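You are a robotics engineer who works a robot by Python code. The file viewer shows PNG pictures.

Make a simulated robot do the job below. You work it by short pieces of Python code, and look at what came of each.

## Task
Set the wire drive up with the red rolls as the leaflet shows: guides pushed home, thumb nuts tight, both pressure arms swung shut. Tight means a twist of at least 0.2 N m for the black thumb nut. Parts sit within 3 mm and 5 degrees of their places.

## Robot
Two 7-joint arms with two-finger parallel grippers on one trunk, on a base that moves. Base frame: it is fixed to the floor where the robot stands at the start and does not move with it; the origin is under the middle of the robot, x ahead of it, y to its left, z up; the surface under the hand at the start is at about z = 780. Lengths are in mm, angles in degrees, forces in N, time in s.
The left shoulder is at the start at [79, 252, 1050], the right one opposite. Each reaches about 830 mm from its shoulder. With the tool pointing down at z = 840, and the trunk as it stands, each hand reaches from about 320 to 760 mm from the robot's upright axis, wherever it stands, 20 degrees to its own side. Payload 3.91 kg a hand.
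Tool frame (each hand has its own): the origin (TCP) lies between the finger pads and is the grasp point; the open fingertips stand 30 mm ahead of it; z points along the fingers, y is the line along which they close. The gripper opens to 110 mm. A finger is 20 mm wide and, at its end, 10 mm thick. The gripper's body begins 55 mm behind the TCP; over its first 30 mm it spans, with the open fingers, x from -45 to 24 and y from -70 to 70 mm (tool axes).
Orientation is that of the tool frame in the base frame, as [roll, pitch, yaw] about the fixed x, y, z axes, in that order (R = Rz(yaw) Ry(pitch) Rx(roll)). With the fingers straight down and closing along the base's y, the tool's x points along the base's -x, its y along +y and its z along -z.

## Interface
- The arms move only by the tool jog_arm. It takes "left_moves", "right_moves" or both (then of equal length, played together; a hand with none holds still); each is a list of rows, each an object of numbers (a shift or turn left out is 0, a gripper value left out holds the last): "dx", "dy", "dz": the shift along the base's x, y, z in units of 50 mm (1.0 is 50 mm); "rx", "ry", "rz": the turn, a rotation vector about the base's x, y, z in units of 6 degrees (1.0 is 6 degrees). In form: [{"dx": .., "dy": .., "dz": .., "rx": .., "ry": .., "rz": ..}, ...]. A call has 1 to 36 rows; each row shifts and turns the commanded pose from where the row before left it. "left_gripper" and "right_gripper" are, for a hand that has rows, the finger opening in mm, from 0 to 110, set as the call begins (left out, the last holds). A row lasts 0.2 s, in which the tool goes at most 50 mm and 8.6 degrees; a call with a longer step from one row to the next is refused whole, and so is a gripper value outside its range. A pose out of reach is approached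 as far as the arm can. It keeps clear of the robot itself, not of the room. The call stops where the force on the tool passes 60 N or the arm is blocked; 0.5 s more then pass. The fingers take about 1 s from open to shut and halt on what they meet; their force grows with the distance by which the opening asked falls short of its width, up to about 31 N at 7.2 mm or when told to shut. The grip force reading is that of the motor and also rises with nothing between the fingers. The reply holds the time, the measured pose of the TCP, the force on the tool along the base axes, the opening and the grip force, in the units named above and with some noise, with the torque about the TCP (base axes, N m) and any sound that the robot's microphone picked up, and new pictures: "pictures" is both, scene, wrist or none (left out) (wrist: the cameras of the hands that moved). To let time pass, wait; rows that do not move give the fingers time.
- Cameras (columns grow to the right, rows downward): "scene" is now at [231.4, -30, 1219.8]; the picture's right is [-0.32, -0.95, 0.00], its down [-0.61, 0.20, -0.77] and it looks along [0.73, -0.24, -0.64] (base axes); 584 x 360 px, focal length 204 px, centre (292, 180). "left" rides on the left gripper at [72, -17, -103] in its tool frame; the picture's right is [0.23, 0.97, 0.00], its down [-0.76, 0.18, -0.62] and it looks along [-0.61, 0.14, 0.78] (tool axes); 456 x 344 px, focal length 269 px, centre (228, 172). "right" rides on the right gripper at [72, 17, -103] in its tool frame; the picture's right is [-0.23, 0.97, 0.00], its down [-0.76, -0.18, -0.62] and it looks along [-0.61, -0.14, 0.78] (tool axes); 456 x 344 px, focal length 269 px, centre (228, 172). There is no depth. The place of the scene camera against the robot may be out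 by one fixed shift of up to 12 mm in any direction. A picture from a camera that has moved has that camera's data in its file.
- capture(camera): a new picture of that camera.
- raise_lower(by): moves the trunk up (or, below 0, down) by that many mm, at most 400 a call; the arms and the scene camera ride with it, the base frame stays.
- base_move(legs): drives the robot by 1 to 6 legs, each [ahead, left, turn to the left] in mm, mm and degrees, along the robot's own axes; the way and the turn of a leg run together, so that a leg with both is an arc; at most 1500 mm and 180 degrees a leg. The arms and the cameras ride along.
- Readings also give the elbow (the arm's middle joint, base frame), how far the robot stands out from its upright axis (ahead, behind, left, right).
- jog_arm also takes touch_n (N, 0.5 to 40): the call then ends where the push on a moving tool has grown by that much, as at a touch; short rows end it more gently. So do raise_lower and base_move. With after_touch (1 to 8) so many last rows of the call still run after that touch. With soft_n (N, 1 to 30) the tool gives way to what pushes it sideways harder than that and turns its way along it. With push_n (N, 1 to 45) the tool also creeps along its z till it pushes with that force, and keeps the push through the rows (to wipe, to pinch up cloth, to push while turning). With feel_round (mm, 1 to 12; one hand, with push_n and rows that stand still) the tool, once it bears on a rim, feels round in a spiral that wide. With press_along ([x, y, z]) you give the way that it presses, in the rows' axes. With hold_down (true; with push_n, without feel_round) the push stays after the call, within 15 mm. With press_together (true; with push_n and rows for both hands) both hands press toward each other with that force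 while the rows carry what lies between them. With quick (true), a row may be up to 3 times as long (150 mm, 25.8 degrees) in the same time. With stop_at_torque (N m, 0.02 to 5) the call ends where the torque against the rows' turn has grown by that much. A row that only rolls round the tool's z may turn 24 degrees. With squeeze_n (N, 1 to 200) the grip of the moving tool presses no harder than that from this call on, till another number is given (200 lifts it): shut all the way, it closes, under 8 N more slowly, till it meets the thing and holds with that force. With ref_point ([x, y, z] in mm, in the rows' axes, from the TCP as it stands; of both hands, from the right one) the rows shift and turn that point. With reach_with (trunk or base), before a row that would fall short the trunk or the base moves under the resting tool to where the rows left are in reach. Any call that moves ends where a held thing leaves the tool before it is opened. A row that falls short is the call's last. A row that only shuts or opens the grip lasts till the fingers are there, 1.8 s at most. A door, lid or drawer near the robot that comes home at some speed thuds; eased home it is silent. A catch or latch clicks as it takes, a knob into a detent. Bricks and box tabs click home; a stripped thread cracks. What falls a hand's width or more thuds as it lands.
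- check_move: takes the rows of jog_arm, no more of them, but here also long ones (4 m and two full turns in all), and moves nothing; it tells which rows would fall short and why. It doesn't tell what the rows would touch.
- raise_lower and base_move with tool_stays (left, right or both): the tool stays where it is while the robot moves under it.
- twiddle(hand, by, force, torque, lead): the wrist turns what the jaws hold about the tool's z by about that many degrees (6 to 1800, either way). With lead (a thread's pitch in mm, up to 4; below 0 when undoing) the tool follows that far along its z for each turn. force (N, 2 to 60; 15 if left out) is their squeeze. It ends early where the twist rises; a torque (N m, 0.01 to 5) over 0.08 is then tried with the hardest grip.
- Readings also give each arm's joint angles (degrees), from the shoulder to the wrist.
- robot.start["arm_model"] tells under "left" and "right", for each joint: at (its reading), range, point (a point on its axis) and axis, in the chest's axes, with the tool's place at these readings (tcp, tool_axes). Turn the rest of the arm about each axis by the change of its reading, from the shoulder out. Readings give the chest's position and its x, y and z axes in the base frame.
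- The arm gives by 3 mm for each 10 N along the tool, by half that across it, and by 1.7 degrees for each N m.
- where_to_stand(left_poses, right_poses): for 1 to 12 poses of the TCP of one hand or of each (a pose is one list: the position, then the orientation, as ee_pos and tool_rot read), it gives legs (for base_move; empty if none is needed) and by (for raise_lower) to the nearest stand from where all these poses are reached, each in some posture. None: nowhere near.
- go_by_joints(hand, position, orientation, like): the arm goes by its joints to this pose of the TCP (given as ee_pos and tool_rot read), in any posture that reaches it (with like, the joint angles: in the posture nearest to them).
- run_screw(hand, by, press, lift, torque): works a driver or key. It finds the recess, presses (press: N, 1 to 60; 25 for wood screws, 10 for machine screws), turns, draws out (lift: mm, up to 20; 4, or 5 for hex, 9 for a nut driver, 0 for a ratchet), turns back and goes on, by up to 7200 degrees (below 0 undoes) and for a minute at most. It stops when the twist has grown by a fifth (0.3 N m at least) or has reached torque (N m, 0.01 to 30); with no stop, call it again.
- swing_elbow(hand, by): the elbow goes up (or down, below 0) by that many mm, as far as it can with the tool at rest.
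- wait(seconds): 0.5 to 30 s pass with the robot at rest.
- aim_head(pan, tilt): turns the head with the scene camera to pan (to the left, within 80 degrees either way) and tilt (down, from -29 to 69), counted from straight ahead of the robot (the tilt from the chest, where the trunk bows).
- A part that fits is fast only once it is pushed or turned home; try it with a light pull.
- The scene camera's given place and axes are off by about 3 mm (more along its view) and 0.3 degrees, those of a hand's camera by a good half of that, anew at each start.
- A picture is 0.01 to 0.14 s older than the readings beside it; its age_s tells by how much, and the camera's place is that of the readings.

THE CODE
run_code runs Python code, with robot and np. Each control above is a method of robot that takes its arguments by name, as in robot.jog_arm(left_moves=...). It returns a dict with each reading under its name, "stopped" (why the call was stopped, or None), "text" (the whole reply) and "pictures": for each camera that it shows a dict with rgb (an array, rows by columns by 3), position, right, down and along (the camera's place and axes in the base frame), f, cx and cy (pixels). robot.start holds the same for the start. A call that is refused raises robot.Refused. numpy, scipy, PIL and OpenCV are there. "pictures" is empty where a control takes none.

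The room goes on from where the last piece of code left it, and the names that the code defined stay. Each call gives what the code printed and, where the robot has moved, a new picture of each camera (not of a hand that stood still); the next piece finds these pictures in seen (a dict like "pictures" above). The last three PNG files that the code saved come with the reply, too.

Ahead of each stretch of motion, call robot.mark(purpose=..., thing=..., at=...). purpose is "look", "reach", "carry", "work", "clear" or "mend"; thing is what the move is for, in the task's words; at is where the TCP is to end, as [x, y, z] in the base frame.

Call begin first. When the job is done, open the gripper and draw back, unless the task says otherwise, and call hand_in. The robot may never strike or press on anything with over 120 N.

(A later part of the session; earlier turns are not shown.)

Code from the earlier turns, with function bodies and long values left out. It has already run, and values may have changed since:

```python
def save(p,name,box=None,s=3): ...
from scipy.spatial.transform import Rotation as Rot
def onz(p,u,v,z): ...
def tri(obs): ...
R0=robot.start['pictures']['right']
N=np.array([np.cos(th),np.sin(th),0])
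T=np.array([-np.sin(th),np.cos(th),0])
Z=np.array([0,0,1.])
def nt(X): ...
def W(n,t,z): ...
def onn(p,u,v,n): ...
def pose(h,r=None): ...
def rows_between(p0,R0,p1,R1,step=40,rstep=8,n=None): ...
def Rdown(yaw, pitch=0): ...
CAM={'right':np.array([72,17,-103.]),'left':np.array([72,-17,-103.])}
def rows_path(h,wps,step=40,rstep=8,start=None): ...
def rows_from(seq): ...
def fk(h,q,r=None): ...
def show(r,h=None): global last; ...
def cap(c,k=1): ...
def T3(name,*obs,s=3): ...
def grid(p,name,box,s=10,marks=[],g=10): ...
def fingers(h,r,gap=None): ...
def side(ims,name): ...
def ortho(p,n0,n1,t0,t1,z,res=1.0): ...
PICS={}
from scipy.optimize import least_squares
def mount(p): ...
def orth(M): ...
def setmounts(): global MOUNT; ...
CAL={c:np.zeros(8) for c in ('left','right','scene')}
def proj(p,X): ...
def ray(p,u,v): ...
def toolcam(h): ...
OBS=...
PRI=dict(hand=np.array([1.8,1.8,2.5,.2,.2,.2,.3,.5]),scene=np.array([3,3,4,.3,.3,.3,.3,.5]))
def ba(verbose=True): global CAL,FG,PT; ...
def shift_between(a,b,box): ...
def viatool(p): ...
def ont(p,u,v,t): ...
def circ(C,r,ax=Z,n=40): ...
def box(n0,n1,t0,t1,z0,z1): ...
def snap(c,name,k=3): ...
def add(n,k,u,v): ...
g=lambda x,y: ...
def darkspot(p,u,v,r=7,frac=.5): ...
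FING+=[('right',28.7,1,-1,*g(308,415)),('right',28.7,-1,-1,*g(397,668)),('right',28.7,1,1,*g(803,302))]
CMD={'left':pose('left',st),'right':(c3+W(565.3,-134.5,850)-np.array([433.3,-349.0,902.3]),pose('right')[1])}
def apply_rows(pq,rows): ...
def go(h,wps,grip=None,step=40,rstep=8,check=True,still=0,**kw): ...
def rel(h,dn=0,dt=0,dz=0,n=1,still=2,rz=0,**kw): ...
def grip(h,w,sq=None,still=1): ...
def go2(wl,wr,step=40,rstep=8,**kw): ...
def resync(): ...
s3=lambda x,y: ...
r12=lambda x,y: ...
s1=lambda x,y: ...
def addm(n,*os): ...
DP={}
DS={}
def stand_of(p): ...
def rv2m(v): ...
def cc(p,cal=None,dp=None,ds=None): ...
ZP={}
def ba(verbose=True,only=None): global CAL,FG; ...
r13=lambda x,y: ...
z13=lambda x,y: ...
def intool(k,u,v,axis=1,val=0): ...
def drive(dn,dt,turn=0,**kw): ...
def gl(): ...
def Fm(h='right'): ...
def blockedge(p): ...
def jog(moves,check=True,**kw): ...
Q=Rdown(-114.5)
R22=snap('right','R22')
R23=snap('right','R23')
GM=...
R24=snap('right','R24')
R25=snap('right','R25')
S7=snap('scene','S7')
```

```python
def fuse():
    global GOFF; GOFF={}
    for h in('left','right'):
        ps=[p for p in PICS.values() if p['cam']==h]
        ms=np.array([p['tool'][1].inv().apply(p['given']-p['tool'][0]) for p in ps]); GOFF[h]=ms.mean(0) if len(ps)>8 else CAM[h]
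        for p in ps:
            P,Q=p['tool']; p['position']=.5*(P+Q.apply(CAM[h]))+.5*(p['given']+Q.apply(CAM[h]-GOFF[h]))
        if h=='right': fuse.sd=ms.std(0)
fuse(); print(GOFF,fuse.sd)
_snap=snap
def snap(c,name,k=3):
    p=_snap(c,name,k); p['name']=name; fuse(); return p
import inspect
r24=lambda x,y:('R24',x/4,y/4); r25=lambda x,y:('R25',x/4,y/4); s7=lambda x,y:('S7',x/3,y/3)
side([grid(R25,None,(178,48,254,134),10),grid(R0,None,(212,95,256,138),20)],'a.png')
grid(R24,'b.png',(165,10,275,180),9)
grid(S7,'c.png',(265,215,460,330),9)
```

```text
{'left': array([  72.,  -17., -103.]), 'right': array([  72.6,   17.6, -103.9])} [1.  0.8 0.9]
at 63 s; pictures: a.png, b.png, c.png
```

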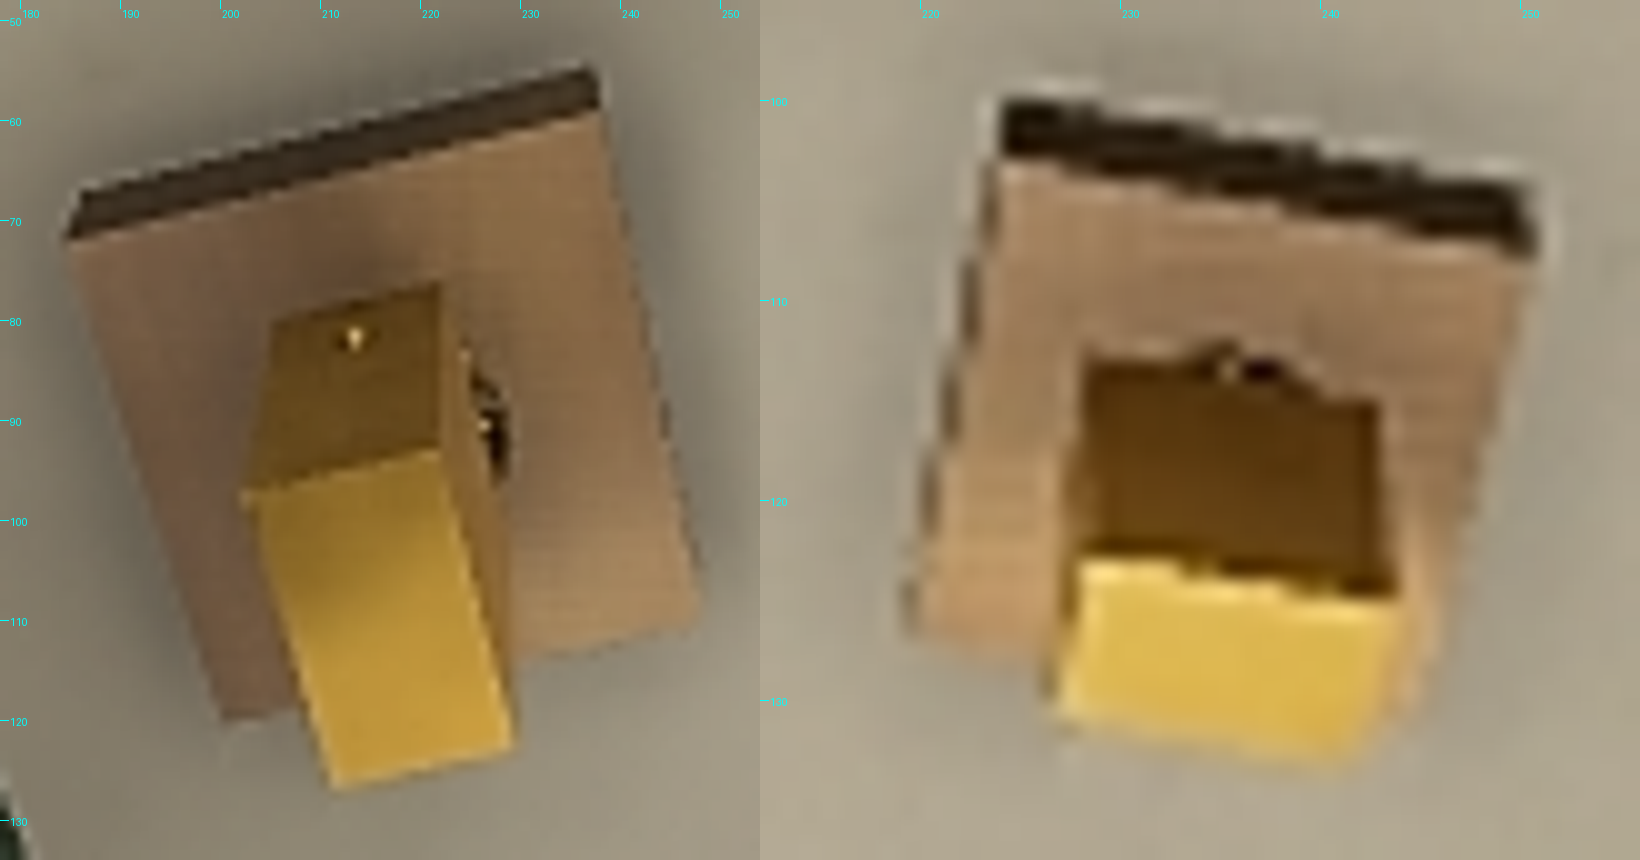

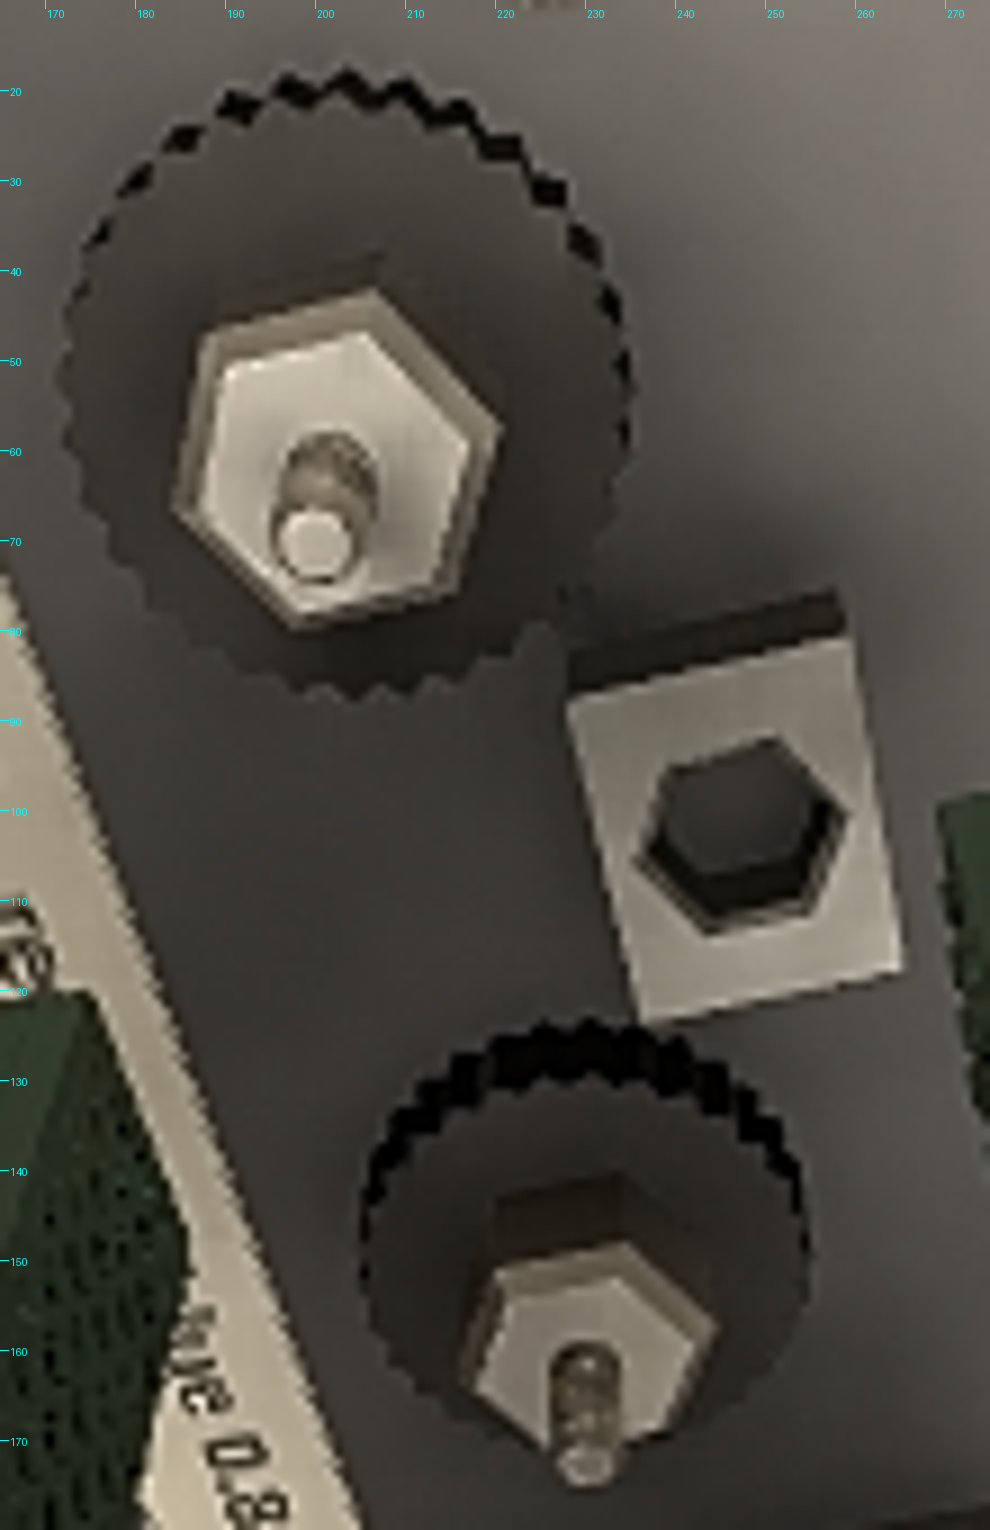

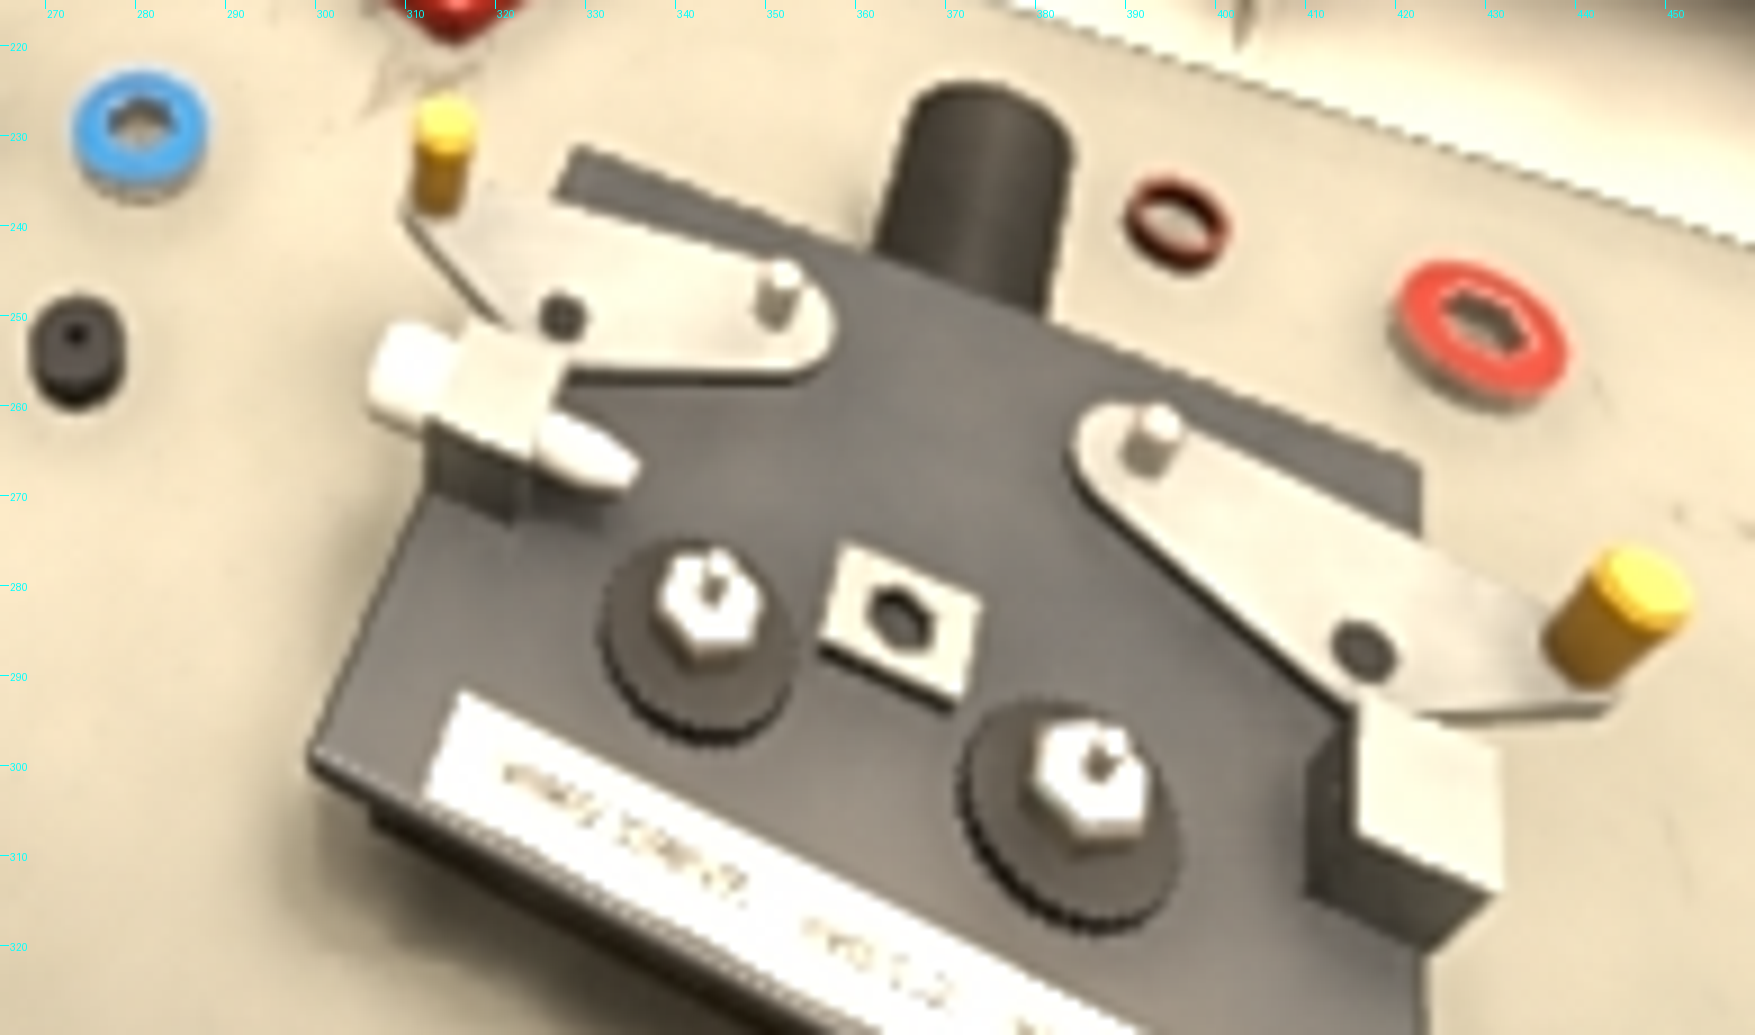

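```python
def zz(k,x0,y0,s,ox=0): return lambda x,y:(k,x0+(x-ox)/s,y0+y/s)
a=zz('R25',178,48,10); b=zz('R0',212,95,20,760); c_=zz('R24',165,10,9); d=zz('S7',265,215,9); e=zz('R23',160,70,8)
OBS.pop('brass')
addm('b_FL',a(243,492),b(1398,600)); addm('b_FR',a(333,792),b(1078,555)); addm('b_BR',a(517,748),b(1052,722)); addm('b_BL',a(440,446),b(1362,770))
addm('woodFL',a(63,242),b(1537,260)); addm('woodFR',a(222,725),b(1003,157)); addm('woodFLb',a(80,193),b(1526,186))
addm('lstud',c_(317,542),d(716,560)); addm('rstud',c_(588,1465),d(1116,736))
addm('sock_FL',c_(567,704),d(820,642)); addm('sock_FR',c_(640,1026),d(962,700),s3(957,681)); addm('sock_BR',c_(905,970),d(983,598),s3(986,587)); addm('sock_BL',c_(851,636),d(843,541),s3(858,535))
addm('lpin',r24(1383,75),d(785,272),('R23',320.3,175)); addm('rpin',r24(1365,587),d(1160,421)); addm('red1',r24(1760,630),d(1484,323))
addm('lknob',d(445,121)); addm('rknob',d(1643,584)); addm('lpiv',d(562,318)); addm('rpiv',d(1364,653)); addm('nutL',d(77,334),('R14',225.1,30.9)); addm('blue1',d(141,122)); addm('grey2',s7(1034,549))
addm('lblk_FO',e(417,491),('R15',160+444/9,80+836/9)); addm('lblk_FI',e(483,700),('R15',160+533/9,80+1095/9))
FING+=[('right',50.3,1,-1,174.7,119.7),('right',50.3,-1,-1,186.5,147.5),('right',50.3,1,1,269,99.7)]
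ZP.update(cr0=(780,1),woodFLb=(780,1))
def stand_of(p): return 0
DS.clear()
def ba(verbose=True,only=None):
    global CAL,FG
    for k,p in PICS.items(): p['name']=k
    names=[n for n in (only or OBS) if len(OBS[n])>1]; X0=[tri([(cc(k),u,v) for k,u,v in OBS[n]])[0] for n in names]
    ks=sorted({o[0] for n in names for o in OBS[n]})
    by={k:([i for i,n in enumerate(names) for o in OBS[n] if o[0]==k],np.array([o[1:] for n in names for o in OBS[n] if o[0]==k])) for k in ks}
    a=30+6*len(ks)
    pp=np.concatenate([[1,1,1,.1,.1,.1] if PICS[k]['cam']=='scene' else [.6,.6,.6,.08,.08,.08] for k in ks])
    FH={h:np.array([f[1:] for f in FING if f[0]==h]) for h in('left','right')}; TC={h:toolcam(h) for h in FH}
    def unpack(x): return dict(left=x[0:8],right=x[8:16],scene=x[16:24],shift=x[24:27]),x[27:30],dict(zip(ks,x[30:a].reshape(-1,6))),x[a:].reshape(-1,3)
    def res(x):
        cal,fg,dp,X=unpack(x); r=[cal['left']/PRI['hand'],cal['right']/PRI['hand'],cal['scene']/PRI['scene'],cal['shift']/6,fg/[.7,1,.5],x[30:a]/pp]
        for h,F in FH.items(): r.append(((proj(cc(TC[h],cal),np.c_[F[:,1]*(10+fg[0]),F[:,2]*(F[:,0]/2+fg[1]),F[:,0]*0+30+fg[2]])-F[:,3:])/.4).ravel())
        for k in ks: r.append(((proj(cc(k,cal,dp),X[by[k][0]])-by[k][1])/.35).ravel())
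        r.append([(X[names.index(n)][2]-z)/s for n,(z,s) in ZP.items() if n in names])
        return np.concatenate(r)
    x0=np.concatenate([CAL['left'],CAL['right'],CAL['scene'],CAL['shift'],FG]+[DP.get(k,np.zeros(6)) for k in ks]+[np.ravel(X0)])
    s=least_squares(res,x0,loss='soft_l1',f_scale=2,x_scale='jac',max_nfev=25,ftol=1e-5)
    CAL,FG,dp,X=unpack(s.x); DP.update(dp); PT.update(zip(names,X)); sd=unpack(np.sqrt(np.diag(np.linalg.inv(s.jac.T@s.jac))))
    for k in CAL: print(k,np.round(CAL[k],2).tolist())
    print('fingers',FG,'cost',round(s.cost,1))
    for i,n in enumerate(names):
        e=[(k,np.round(proj(cc(k),PT[n])-[u,v],1)) for k,u,v in OBS[n]]; bad=[f'{k}{x.tolist()}' for k,x in e if np.abs(x).max()>.7]
        if verbose is True or n in verbose or bad: print(n,nt(PT[n]),'+-',sd[3][i],len(e),*bad)
ba()
```

```text
left [-1.29, 0.03, 1.07, 0.15, -0.02, -0.21, 0.03, -0.04]
right [1.11, 1.55, -1.08, 0.05, 0.09, 0.17, -0.05, 0.32]
scene [-0.36, -0.15, -2.28, 0.29, -0.17, -0.24, 0.21, 0.08]
shift [-2.33, -4.35, 3.44]
fingers [-0.5  1.  -0. ] cost 65.9
nutR [ 630.4 -124.9  796.4] +- [0.5 0.8 1.4] 6
grey1 [ 385.  -179.6  794.5] +- [0.6 0.5 0.9] 3
ghead [ 565.3 -129.8  805. ] +- [0.4 0.5 1.2] 4
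gtip [ 565.3 -188.2  804.9] +- [0.4 0.7 0.9] 5
cr0 [ 547.8 -132.8  779.9] +- [0.4 0.4 0.7] 5
bush [999.5 152.8 803.1] +- [1.8 1.3 3.1] 2
leafBR [1045.8 -157.5  785.4] +- [1.3 1.1 2.4] 2
leafTR [1187.4 -158.7 1048.8] +- [4.3 1.  2.8] 2
red1 [697.3 139.3 794.1] +- [0.7 0.8 1. ] 7
plFL [439.2 367.3 838.2] +- [0.4 0.4 0.8] 6 L0[-0.9, -0.1]
woodFL [455.   39.8 791.4] +- [0.5 0.5 1. ] 4
cr1 [ 582.9 -132.9  779.4] +- [0.5 0.8 2.1] 3
ck0 [ 548.1 -132.4  803.3] +- [0.7 0.7 1.9] 2
ck1 [ 553.4 -162.   804.8] +- [0.7 0.8 1.5] 3
ck2 [ 572.2 -162.8  803.4] +- [0.6 0.9 1.5] 3
lblk_FI [500.7 347.1 869.4] +- [0.4 0.4 0.9] 4
lblk_BI [527.  347.4 869.2] +- [0.4 0.4 1.3] 2
lpin [572.4 310.3 865.2] +- [0.3 0.5 0.8] 7
rpin [572.7 229.2 864.3] +- [0.4 0.6 0.9] 5
lpiv [547.8 353.2 851.4] +- [0.4 0.4 0.9] 5
sock_FL [503.5 282.4 848.6] +- [0.4 0.5 0.9] 5
lstud [493.5 305.5 875.8] +- [0.4 0.4 0.8] 6
rstud [493.9 233.1 875.5] +- [0.4 0.5 0.8] 5
ring [700.9 214.6 790. ] +- [0.8 1.  1.4] 3
plBR [609.3 169.6 839.1] +- [0.5 1.  1.2] 2
nutL [522.8 473.  795.3] +- [0.5 0.5 1.2] 5
blue1 [594.1 494.4 791.6] +- [3.  1.2 3.3] 3
lknob [566.8 392.3 879.8] +- [0.4 0.5 1. ] 4
rknob [566.4 147.  880.2] +- [1.1 1.1 1.7] 3
rpiv [545.5 185.8 855.6] +- [1.1 0.9 1.9] 3
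grey2 [862.7 393.9 794.2] +- [5.3 1.2 3.9] 3
stoolFR [535.3 540.2 940.1] +- [4.4 2.5 3.3] 2
stoolBR [572.4 527.6 952.9] +- [4.5 2.2 3.1] 2
torch [ 560.   579.1 1004.3] +- [6.  3.4 3.3] 2
lblk_FO [500.4 368.7 868.7] +- [0.4 0.4 0.9] 5
lblk_FOb [500.4 368.7 840.1] +- [0.5 0.5 1. ] 3 L0[0.9, 0.1]
b_FL [468.4  30.4 822.8] +- [0.5 0.5 1. ] 2
b_FR [468.5   7.9 823.6] +- [0.5 0.6 1. ] 2
b_BR [481.9   8.5 823.8] +- [0.5 0.6 1. ] 2
b_BL [481.8  30.9 823.7] +- [0.5 0.5 1.1] 2
woodFR [455.1  -0.6 791.5] +- [0.5 0.6 1.1] 2
woodFLb [454.8  39.5 779.7] +- [0.6 0.5 0.8] 2
sock_FR [503.3 255.1 848.8] +- [0.4 0.5 1. ] 3
sock_BR [524.9 255.5 849.7] +- [0.4 0.6 1.1] 3
sock_BL [524.6 283.1 850. ] +- [0.4 0.5 1.1] 3
at 63 s; pictures: none, as the robot has not moved
```

```python
Q=Rdown(-114.5+2); P=W(475.2,19.4,834)
robot.mark(purpose='reach',thing='middle guide',at=P.tolist())
go('right',[(P+Z*25,Q),(P,Q)],grip=30,step=13,still=1)
R26=snap('right','R26'); grid(cc(R26),'r.png',(160,70,300,215),7,[PT[k] for k in('b_FL','b_FR','b_BL','b_BR','woodFL')])
```

```text
t 64.5 stopped: None
right [442.0, -179.0, 832.4] nt [476.4  20.4 832.4] [-179.9, -0.2, 67.2] F [0.2, -0.2, -0.1] M [-0.01, 0.01, 0.01] gap 29.6 0.2 q [114.3, 67.7, -86.9, 134.4, -95.6, 88.8, -18.6]
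   right joints allow a turn about the tool's z of : [190.0, -150.0]
  cmd nt [475.2  19.4 834. ]
at 65 s; pictures: scene, right, r.png
```

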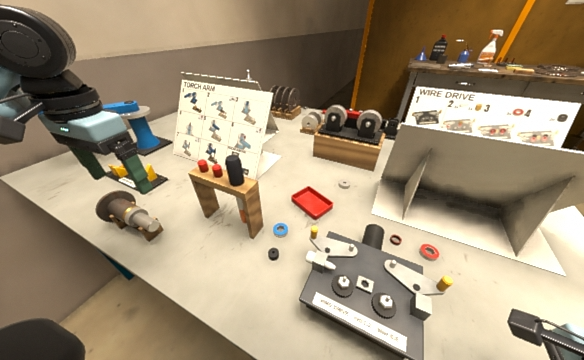

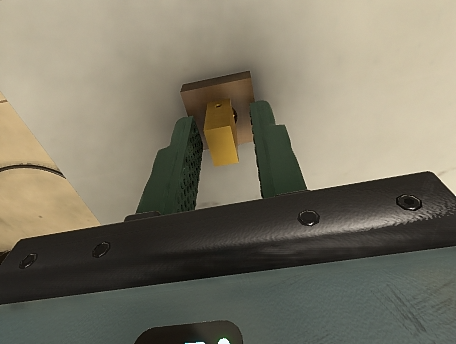

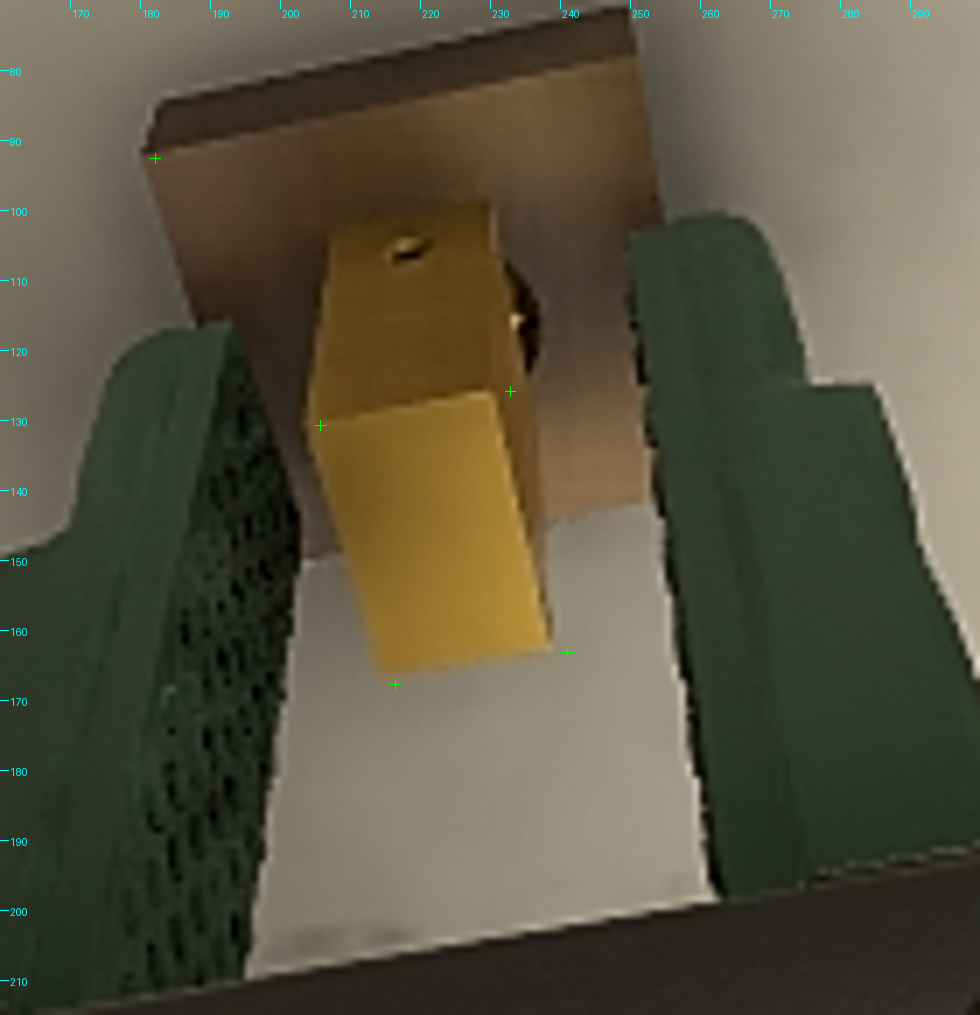

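```python
a=zz('R26',160,70,7)
addm('b_FL',a(305,427)); addm('b_BL',a(491,390)); addm('b_BR',a(552,648)); addm('b_FR',a(378,678)); addm('woodFL',a(141,157)); addm('woodFLb',a(158,104))
ba(['b_FL','b_BL','b_BR','b_FR'])
def truepose(k):
    c=cc(k); t=cc(toolcam(c['cam'])); Mw=np.array([c['right'],c['down'],c['along']]).T; Mt=np.array([t['right'],t['down'],t['along']]).T
    Rm=Mw@Mt.T; return c['position']-Rm@t['position'],Rot.from_matrix(Rm)
B=np.mean([PT[k] for k in('b_FL','b_FR','b_BL','b_BR')],0); d=nt(B-truepose('R26')[0]); print(nt(truepose('R26')[0]),d)
rel('right',d[0],d[1],0,1,0)
grip('right',0); Fm()
p_,Q=CMD['right']
robot.mark(purpose='carry',thing='middle guide',at=W(514,269,915).tolist())
go('right',[(p_+Z*6,Q),(p_+Z*22,Q)],step=8,check=False)
R27=snap('right','R27'); grid(cc(R27),'r.png',(160,60,300,205),7)
```

```text
left [-1.3, 0.04, 1.02, 0.15, -0.02, -0.21, 0.03, -0.04]
right [1.17, 1.61, -1.1, 0.07, 0.08, 0.16, -0.08, 0.36]
scene [-0.29, -0.11, -2.39, 0.29, -0.17, -0.23, 0.22, 0.08]
shift [-2.28, -4.3, 3.46]
fingers [-0.5  1.  -0. ] cost 68.5
plFL [439.1 367.4 838.3] +- [0.4 0.4 0.8] 6 L0[-0.9, -0.1]
lblk_FOb [500.4 368.7 840.2] +- [0.5 0.5 1. ] 3 L0[0.9, 0.1]
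b_FL [468.1  30.5 823.3] +- [0.4 0.5 0.9] 3
b_FR [468.1   8.1 823.4] +- [0.5 0.5 0.9] 3
b_BR [481.6   8.7 823.9] +- [0.4 0.5 0.9] 3
b_BL [481.4  31.  824. ] +- [0.4 0.5 0.9] 3
[476.6  20.4 832.5] [-1.8 -0.8 -8.9]
t 65.0 stopped: None
right [440.2, -180.2, 832.7] nt [475.3  18.6 832.7] [-179.9, -0.2, 67.2] F [0.2, -0.4, -1.0] M [-0.02, 0.03, 0.01] gap 29.6 0.0 q [114.3, 68.0, -86.9, 134.8, -95.6, 88.8, -18.5]
   right joints allow a turn about the tool's z of : [190.0, -150.0]
  cmd nt [473.4  18.6 834. ]
t 65.6 stopped: None
right [440.2, -180.2, 832.7] nt [475.3  18.6 832.7] [-179.9, -0.2, 67.2] F [0.6, -0.3, 0.3] M [0.0, 0.0, -0.01] gap 12.3 30.9 q [114.3, 68.1, -86.9, 134.8, -95.7, 88.7, -18.5]
   left_mean force : [-0.28, -0.21, -0.22]
   right_mean force : [-0.33, -0.14, -0.05]
   right joints allow a turn about the tool's z of : [190.0, -150.0]
  cmd nt [473.4  18.6 834. ]
F nt [-0.2 -0.3 -0.1] M nt [0.0, 0.0, -0.01]
t 66.5 stopped: None
right [439.6, -180.1, 853.7] nt [474.7  18.4 853.7] [-179.9, -0.2, 67.2] F [-0.4, 0.4, -0.4] M [-0.02, 0.03, 0.02] gap 12.3 30.3 q [116.4, 68.2, -84.6, 135.1, -92.2, 91.1, -18.4]
   right joints allow a turn about the tool's z of : [190.0, -150.0]
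  cmd nt [473.4  18.6 856. ]
at 67 s; pictures: scene, right, r.png
```

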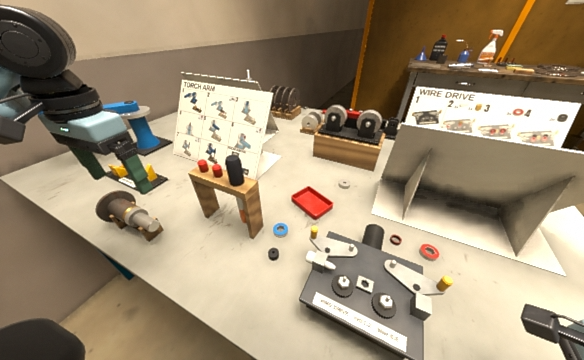

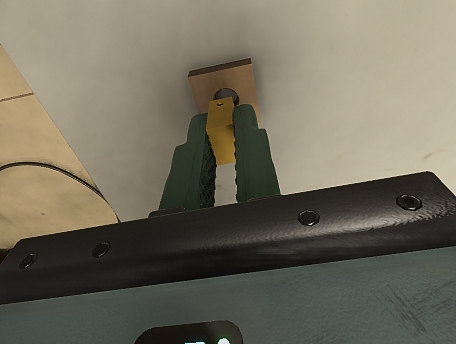

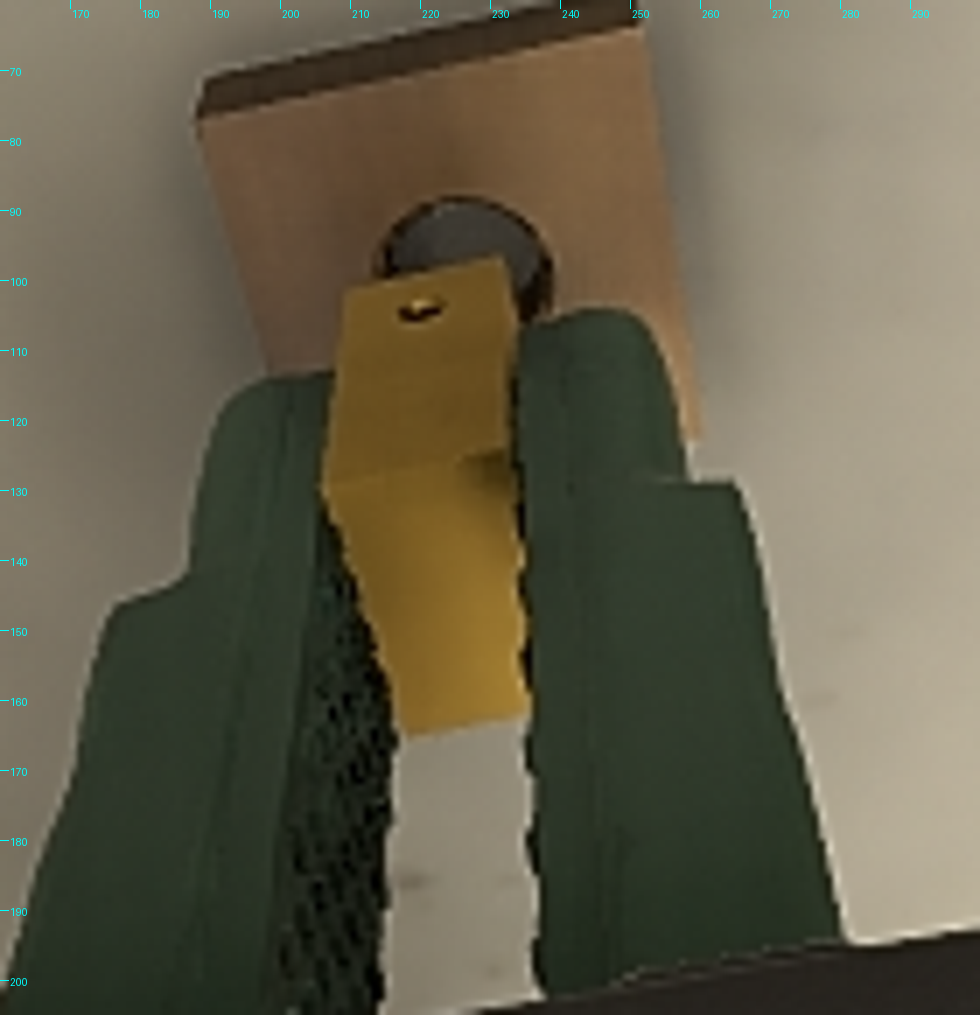

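```python
a=zz('R27',160,70,7)
print([intool('R27',*a(x,y)[1:],2,9) for x,y in[(321,486),(506,449),(398,741),(530,715)]],[intool('R27',*a(x,y)[1:],2,41) for x,y in[(345,290),(503,254)]])
Q=Rdown(-114.3)
go('right',[(W(480,50,900),Q),(W(495,115,938),Q),(W(510,200,942),Q),(W(514,255,932),Q),(W(514,268.5,915),Q),(W(514,268.5,908),Q)],step=40,still=2)
R28=snap('right','R28'); grid(cc(R28),'r.png',(100,0,400,215),6,[PT[k] for k in('lstud','rstud','lpin','rpin','sock_FL','sock_BL')])
```

```text
[array([ 5.6, -8.4,  9. ]), array([5.5, 5. , 9. ]), array([-18.2,  -9. ,   9. ]), array([-18. ,   1.6,   9. ])] [array([ 5.1, -8.5, 41. ]), array([ 5.2,  5.2, 41. ])]
t 69.3 stopped: None
right [578.1, 30.7, 906.7] nt [513.3 267.7 906.7] [-180.0, 0.0, 65.8] F [0.3, 0.4, -1.5] M [0.0, -0.01, -0.04] gap 12.3 31.0 q [125.0, 20.5, -84.7, 107.4, -86.3, 95.2, 3.4]
   left_mean force : [0.13, 0.06, -0.22]
   right_mean force : [-0.33, 0.31, -1.38]
   right joints allow a turn about the tool's z of : [170.0, -170.0]
  cmd nt [514.  268.5 908. ]
at 69 s; pictures: scene, right, r.png
```

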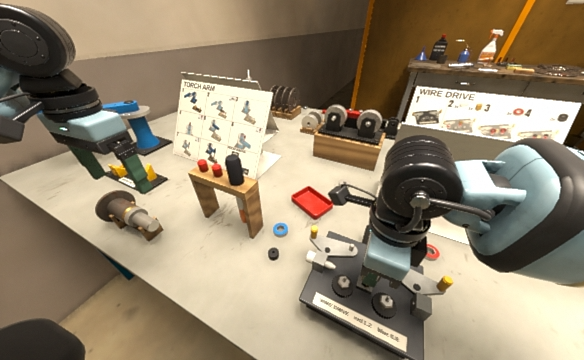

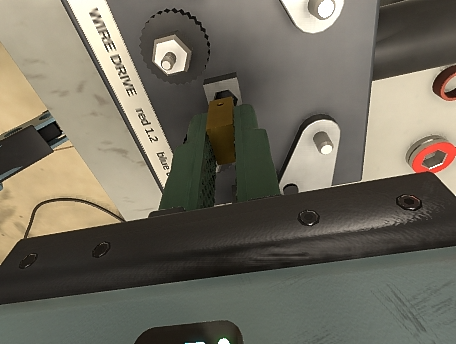

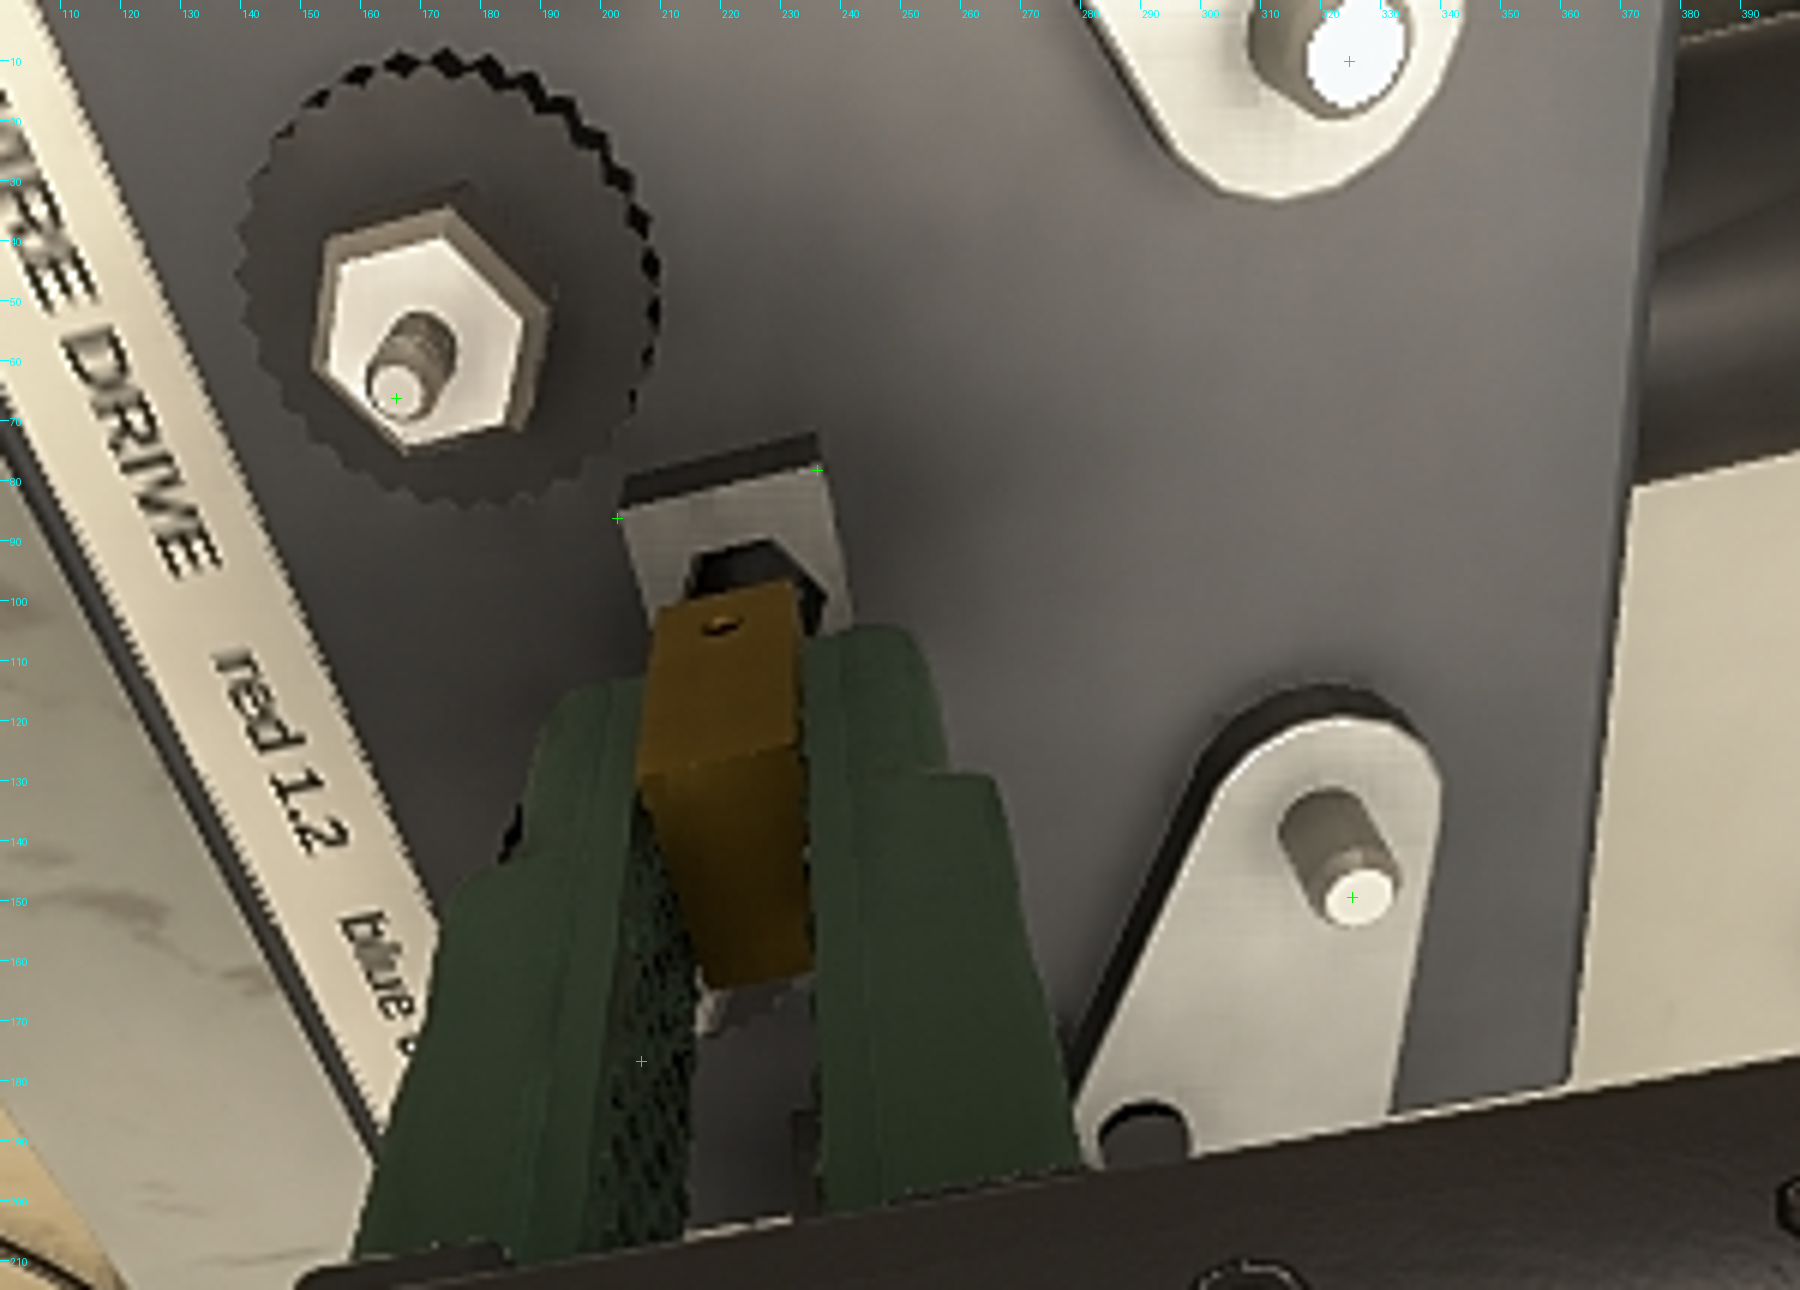

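```python
a=zz('R27',160,60,7)
top=[intool('R27',*a(x,y)[1:],2,9) for x,y in[(321,486),(506,449),(398,741),(530,715)]]; bot=[intool('R27',*a(x,y)[1:],2,41) for x,y in[(345,290),(503,254)]]; print(top,bot)
a=zz('R28',100,0,6)
addm('lstud',a(397,389)); addm('lpin',a(1357,50)); addm('rpin',a(1359,897)); addm('sock_FL',a(616,513)); addm('sock_BL',a(822,463)); addm('rpiv',a(1146,1146)); addm('plBR',a(1571,1085))
ba(['sock_FL','sock_FR','sock_BL','sock_BR','lstud','rstud','lpin','rpin','rpiv','lpiv'])
SOCK=np.mean([PT['sock_'+k] for k in('FL','FR','BL','BR')],0)
P_,Q_=truepose('R28'); print(nt(SOCK),nt(P_),Q_.as_euler('xyz',degrees=True),Q_.inv().apply(SOCK-P_))
```

```text
[array([11. , -6.8,  9. ]), array([10.8,  6.2,  9. ]), array([-11.5,  -7.2,   9. ]), array([-11.4,   3.1,   9. ])] [array([11.1, -6.8, 41. ]), array([11.2,  6.5, 41. ])]
left [-1.27, -0.03, 1.06, 0.13, -0.03, -0.22, 0.03, -0.05]
right [1.15, 1.61, -0.96, 0.08, 0.08, 0.17, -0.12, 0.36]
scene [0.07, -0.28, -1.98, 0.28, -0.2, -0.21, 0.18, 0.06]
shift [-2.41, -4.14, 3.57]
fingers [-0.5  1.  -0. ] cost 75.8
plFL [439.2 367.5 838.4] +- [0.4 0.4 0.8] 6 L0[-0.9, -0.1]
lpin [572.4 310.5 865.5] +- [0.3 0.4 0.8] 8
rpin [572.7 229.4 864.6] +- [0.4 0.6 0.8] 6
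lpiv [547.8 353.4 851.7] +- [0.3 0.4 0.9] 5
sock_FL [503.4 282.6 849. ] +- [0.4 0.4 0.9] 6
lstud [493.5 305.7 876.1] +- [0.4 0.4 0.8] 7
rstud [494.  233.4 875.7] +- [0.4 0.5 0.8] 5
rpiv [548.5 185.4 852.2] +- [0.4 0.6 0.9] 4
lblk_FOb [500.4 368.8 840.3] +- [0.4 0.5 1. ] 3 L0[0.9, 0.1]
sock_FR [503.4 255.3 849. ] +- [0.4 0.5 1. ] 3
sock_BR [524.9 255.8 850. ] +- [0.4 0.6 1. ] 3
sock_BL [524.8 283.3 850.1] +- [0.3 0.4 1. ] 4
[514.1 269.3 849.5] [514.  267.3 906. ] [180.    0.   65.8] [ 2.   0.1 56.5]
at 69 s; pictures: none, as the robot has not moved
```

```python
robot.mark(purpose='work',thing='middle guide',at=W(514.2,269.5,890.5).tolist())
rel('right',0.3,2.0,-3,1,0)
r=rel('right',0,0,-15,8,2,touch_n=6); Fm()
R29=snap('right','R29'); grid(cc(R29),'r.png',(100,0,400,215),6,[PT[k] for k in('lstud','rstud','lpin','rpin','sock_FL','sock_BL')])
```

```text
t 69.8 stopped: None
right [581.1, 32.2, 902.3] nt [515.4 270.3 902.3] [-180.0, 0.0, 65.8] F [0.2, -0.8, -1.6] M [0.0, 0.02, 0.0] gap 12.3 30.4 q [124.7, 20.1, -85.0, 106.8, -86.7, 95.0, 3.2]
   right joints allow a turn about the tool's z of : [170.0, -170.0]
  cmd nt [514.3 270.5 905. ]
t 71.5 stopped: stopped in row 6 (right hand): the force on the tool changed by as much as was asked; the commanded pose now lies on the row's line, as far along as the tool got
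right [580.0, 32.4, 896.8] nt [514.3 270.  896.8] [-179.9, 0.1, 65.8] F [-2.3, 0.1, -1.1] M [0.0, 0.11, -0.04] gap 12.3 30.6 q [124.1, 20.1, -85.3, 106.9, -87.2, 94.7, 3.2]
   right joints allow a turn about the tool's z of : [170.0, -170.0]
   stopped in row 6 (right hand) : the force on the tool changed by as much as was asked; the commanded pose now lies on the row's line, as far along as the tool got
  cmd nt [514.3 270.5 896.8]
F nt [-2.1 -0.9 -1.1] M nt [-0.05, 0.1, -0.04]
at 72 s; pictures: scene, right, r.png
```

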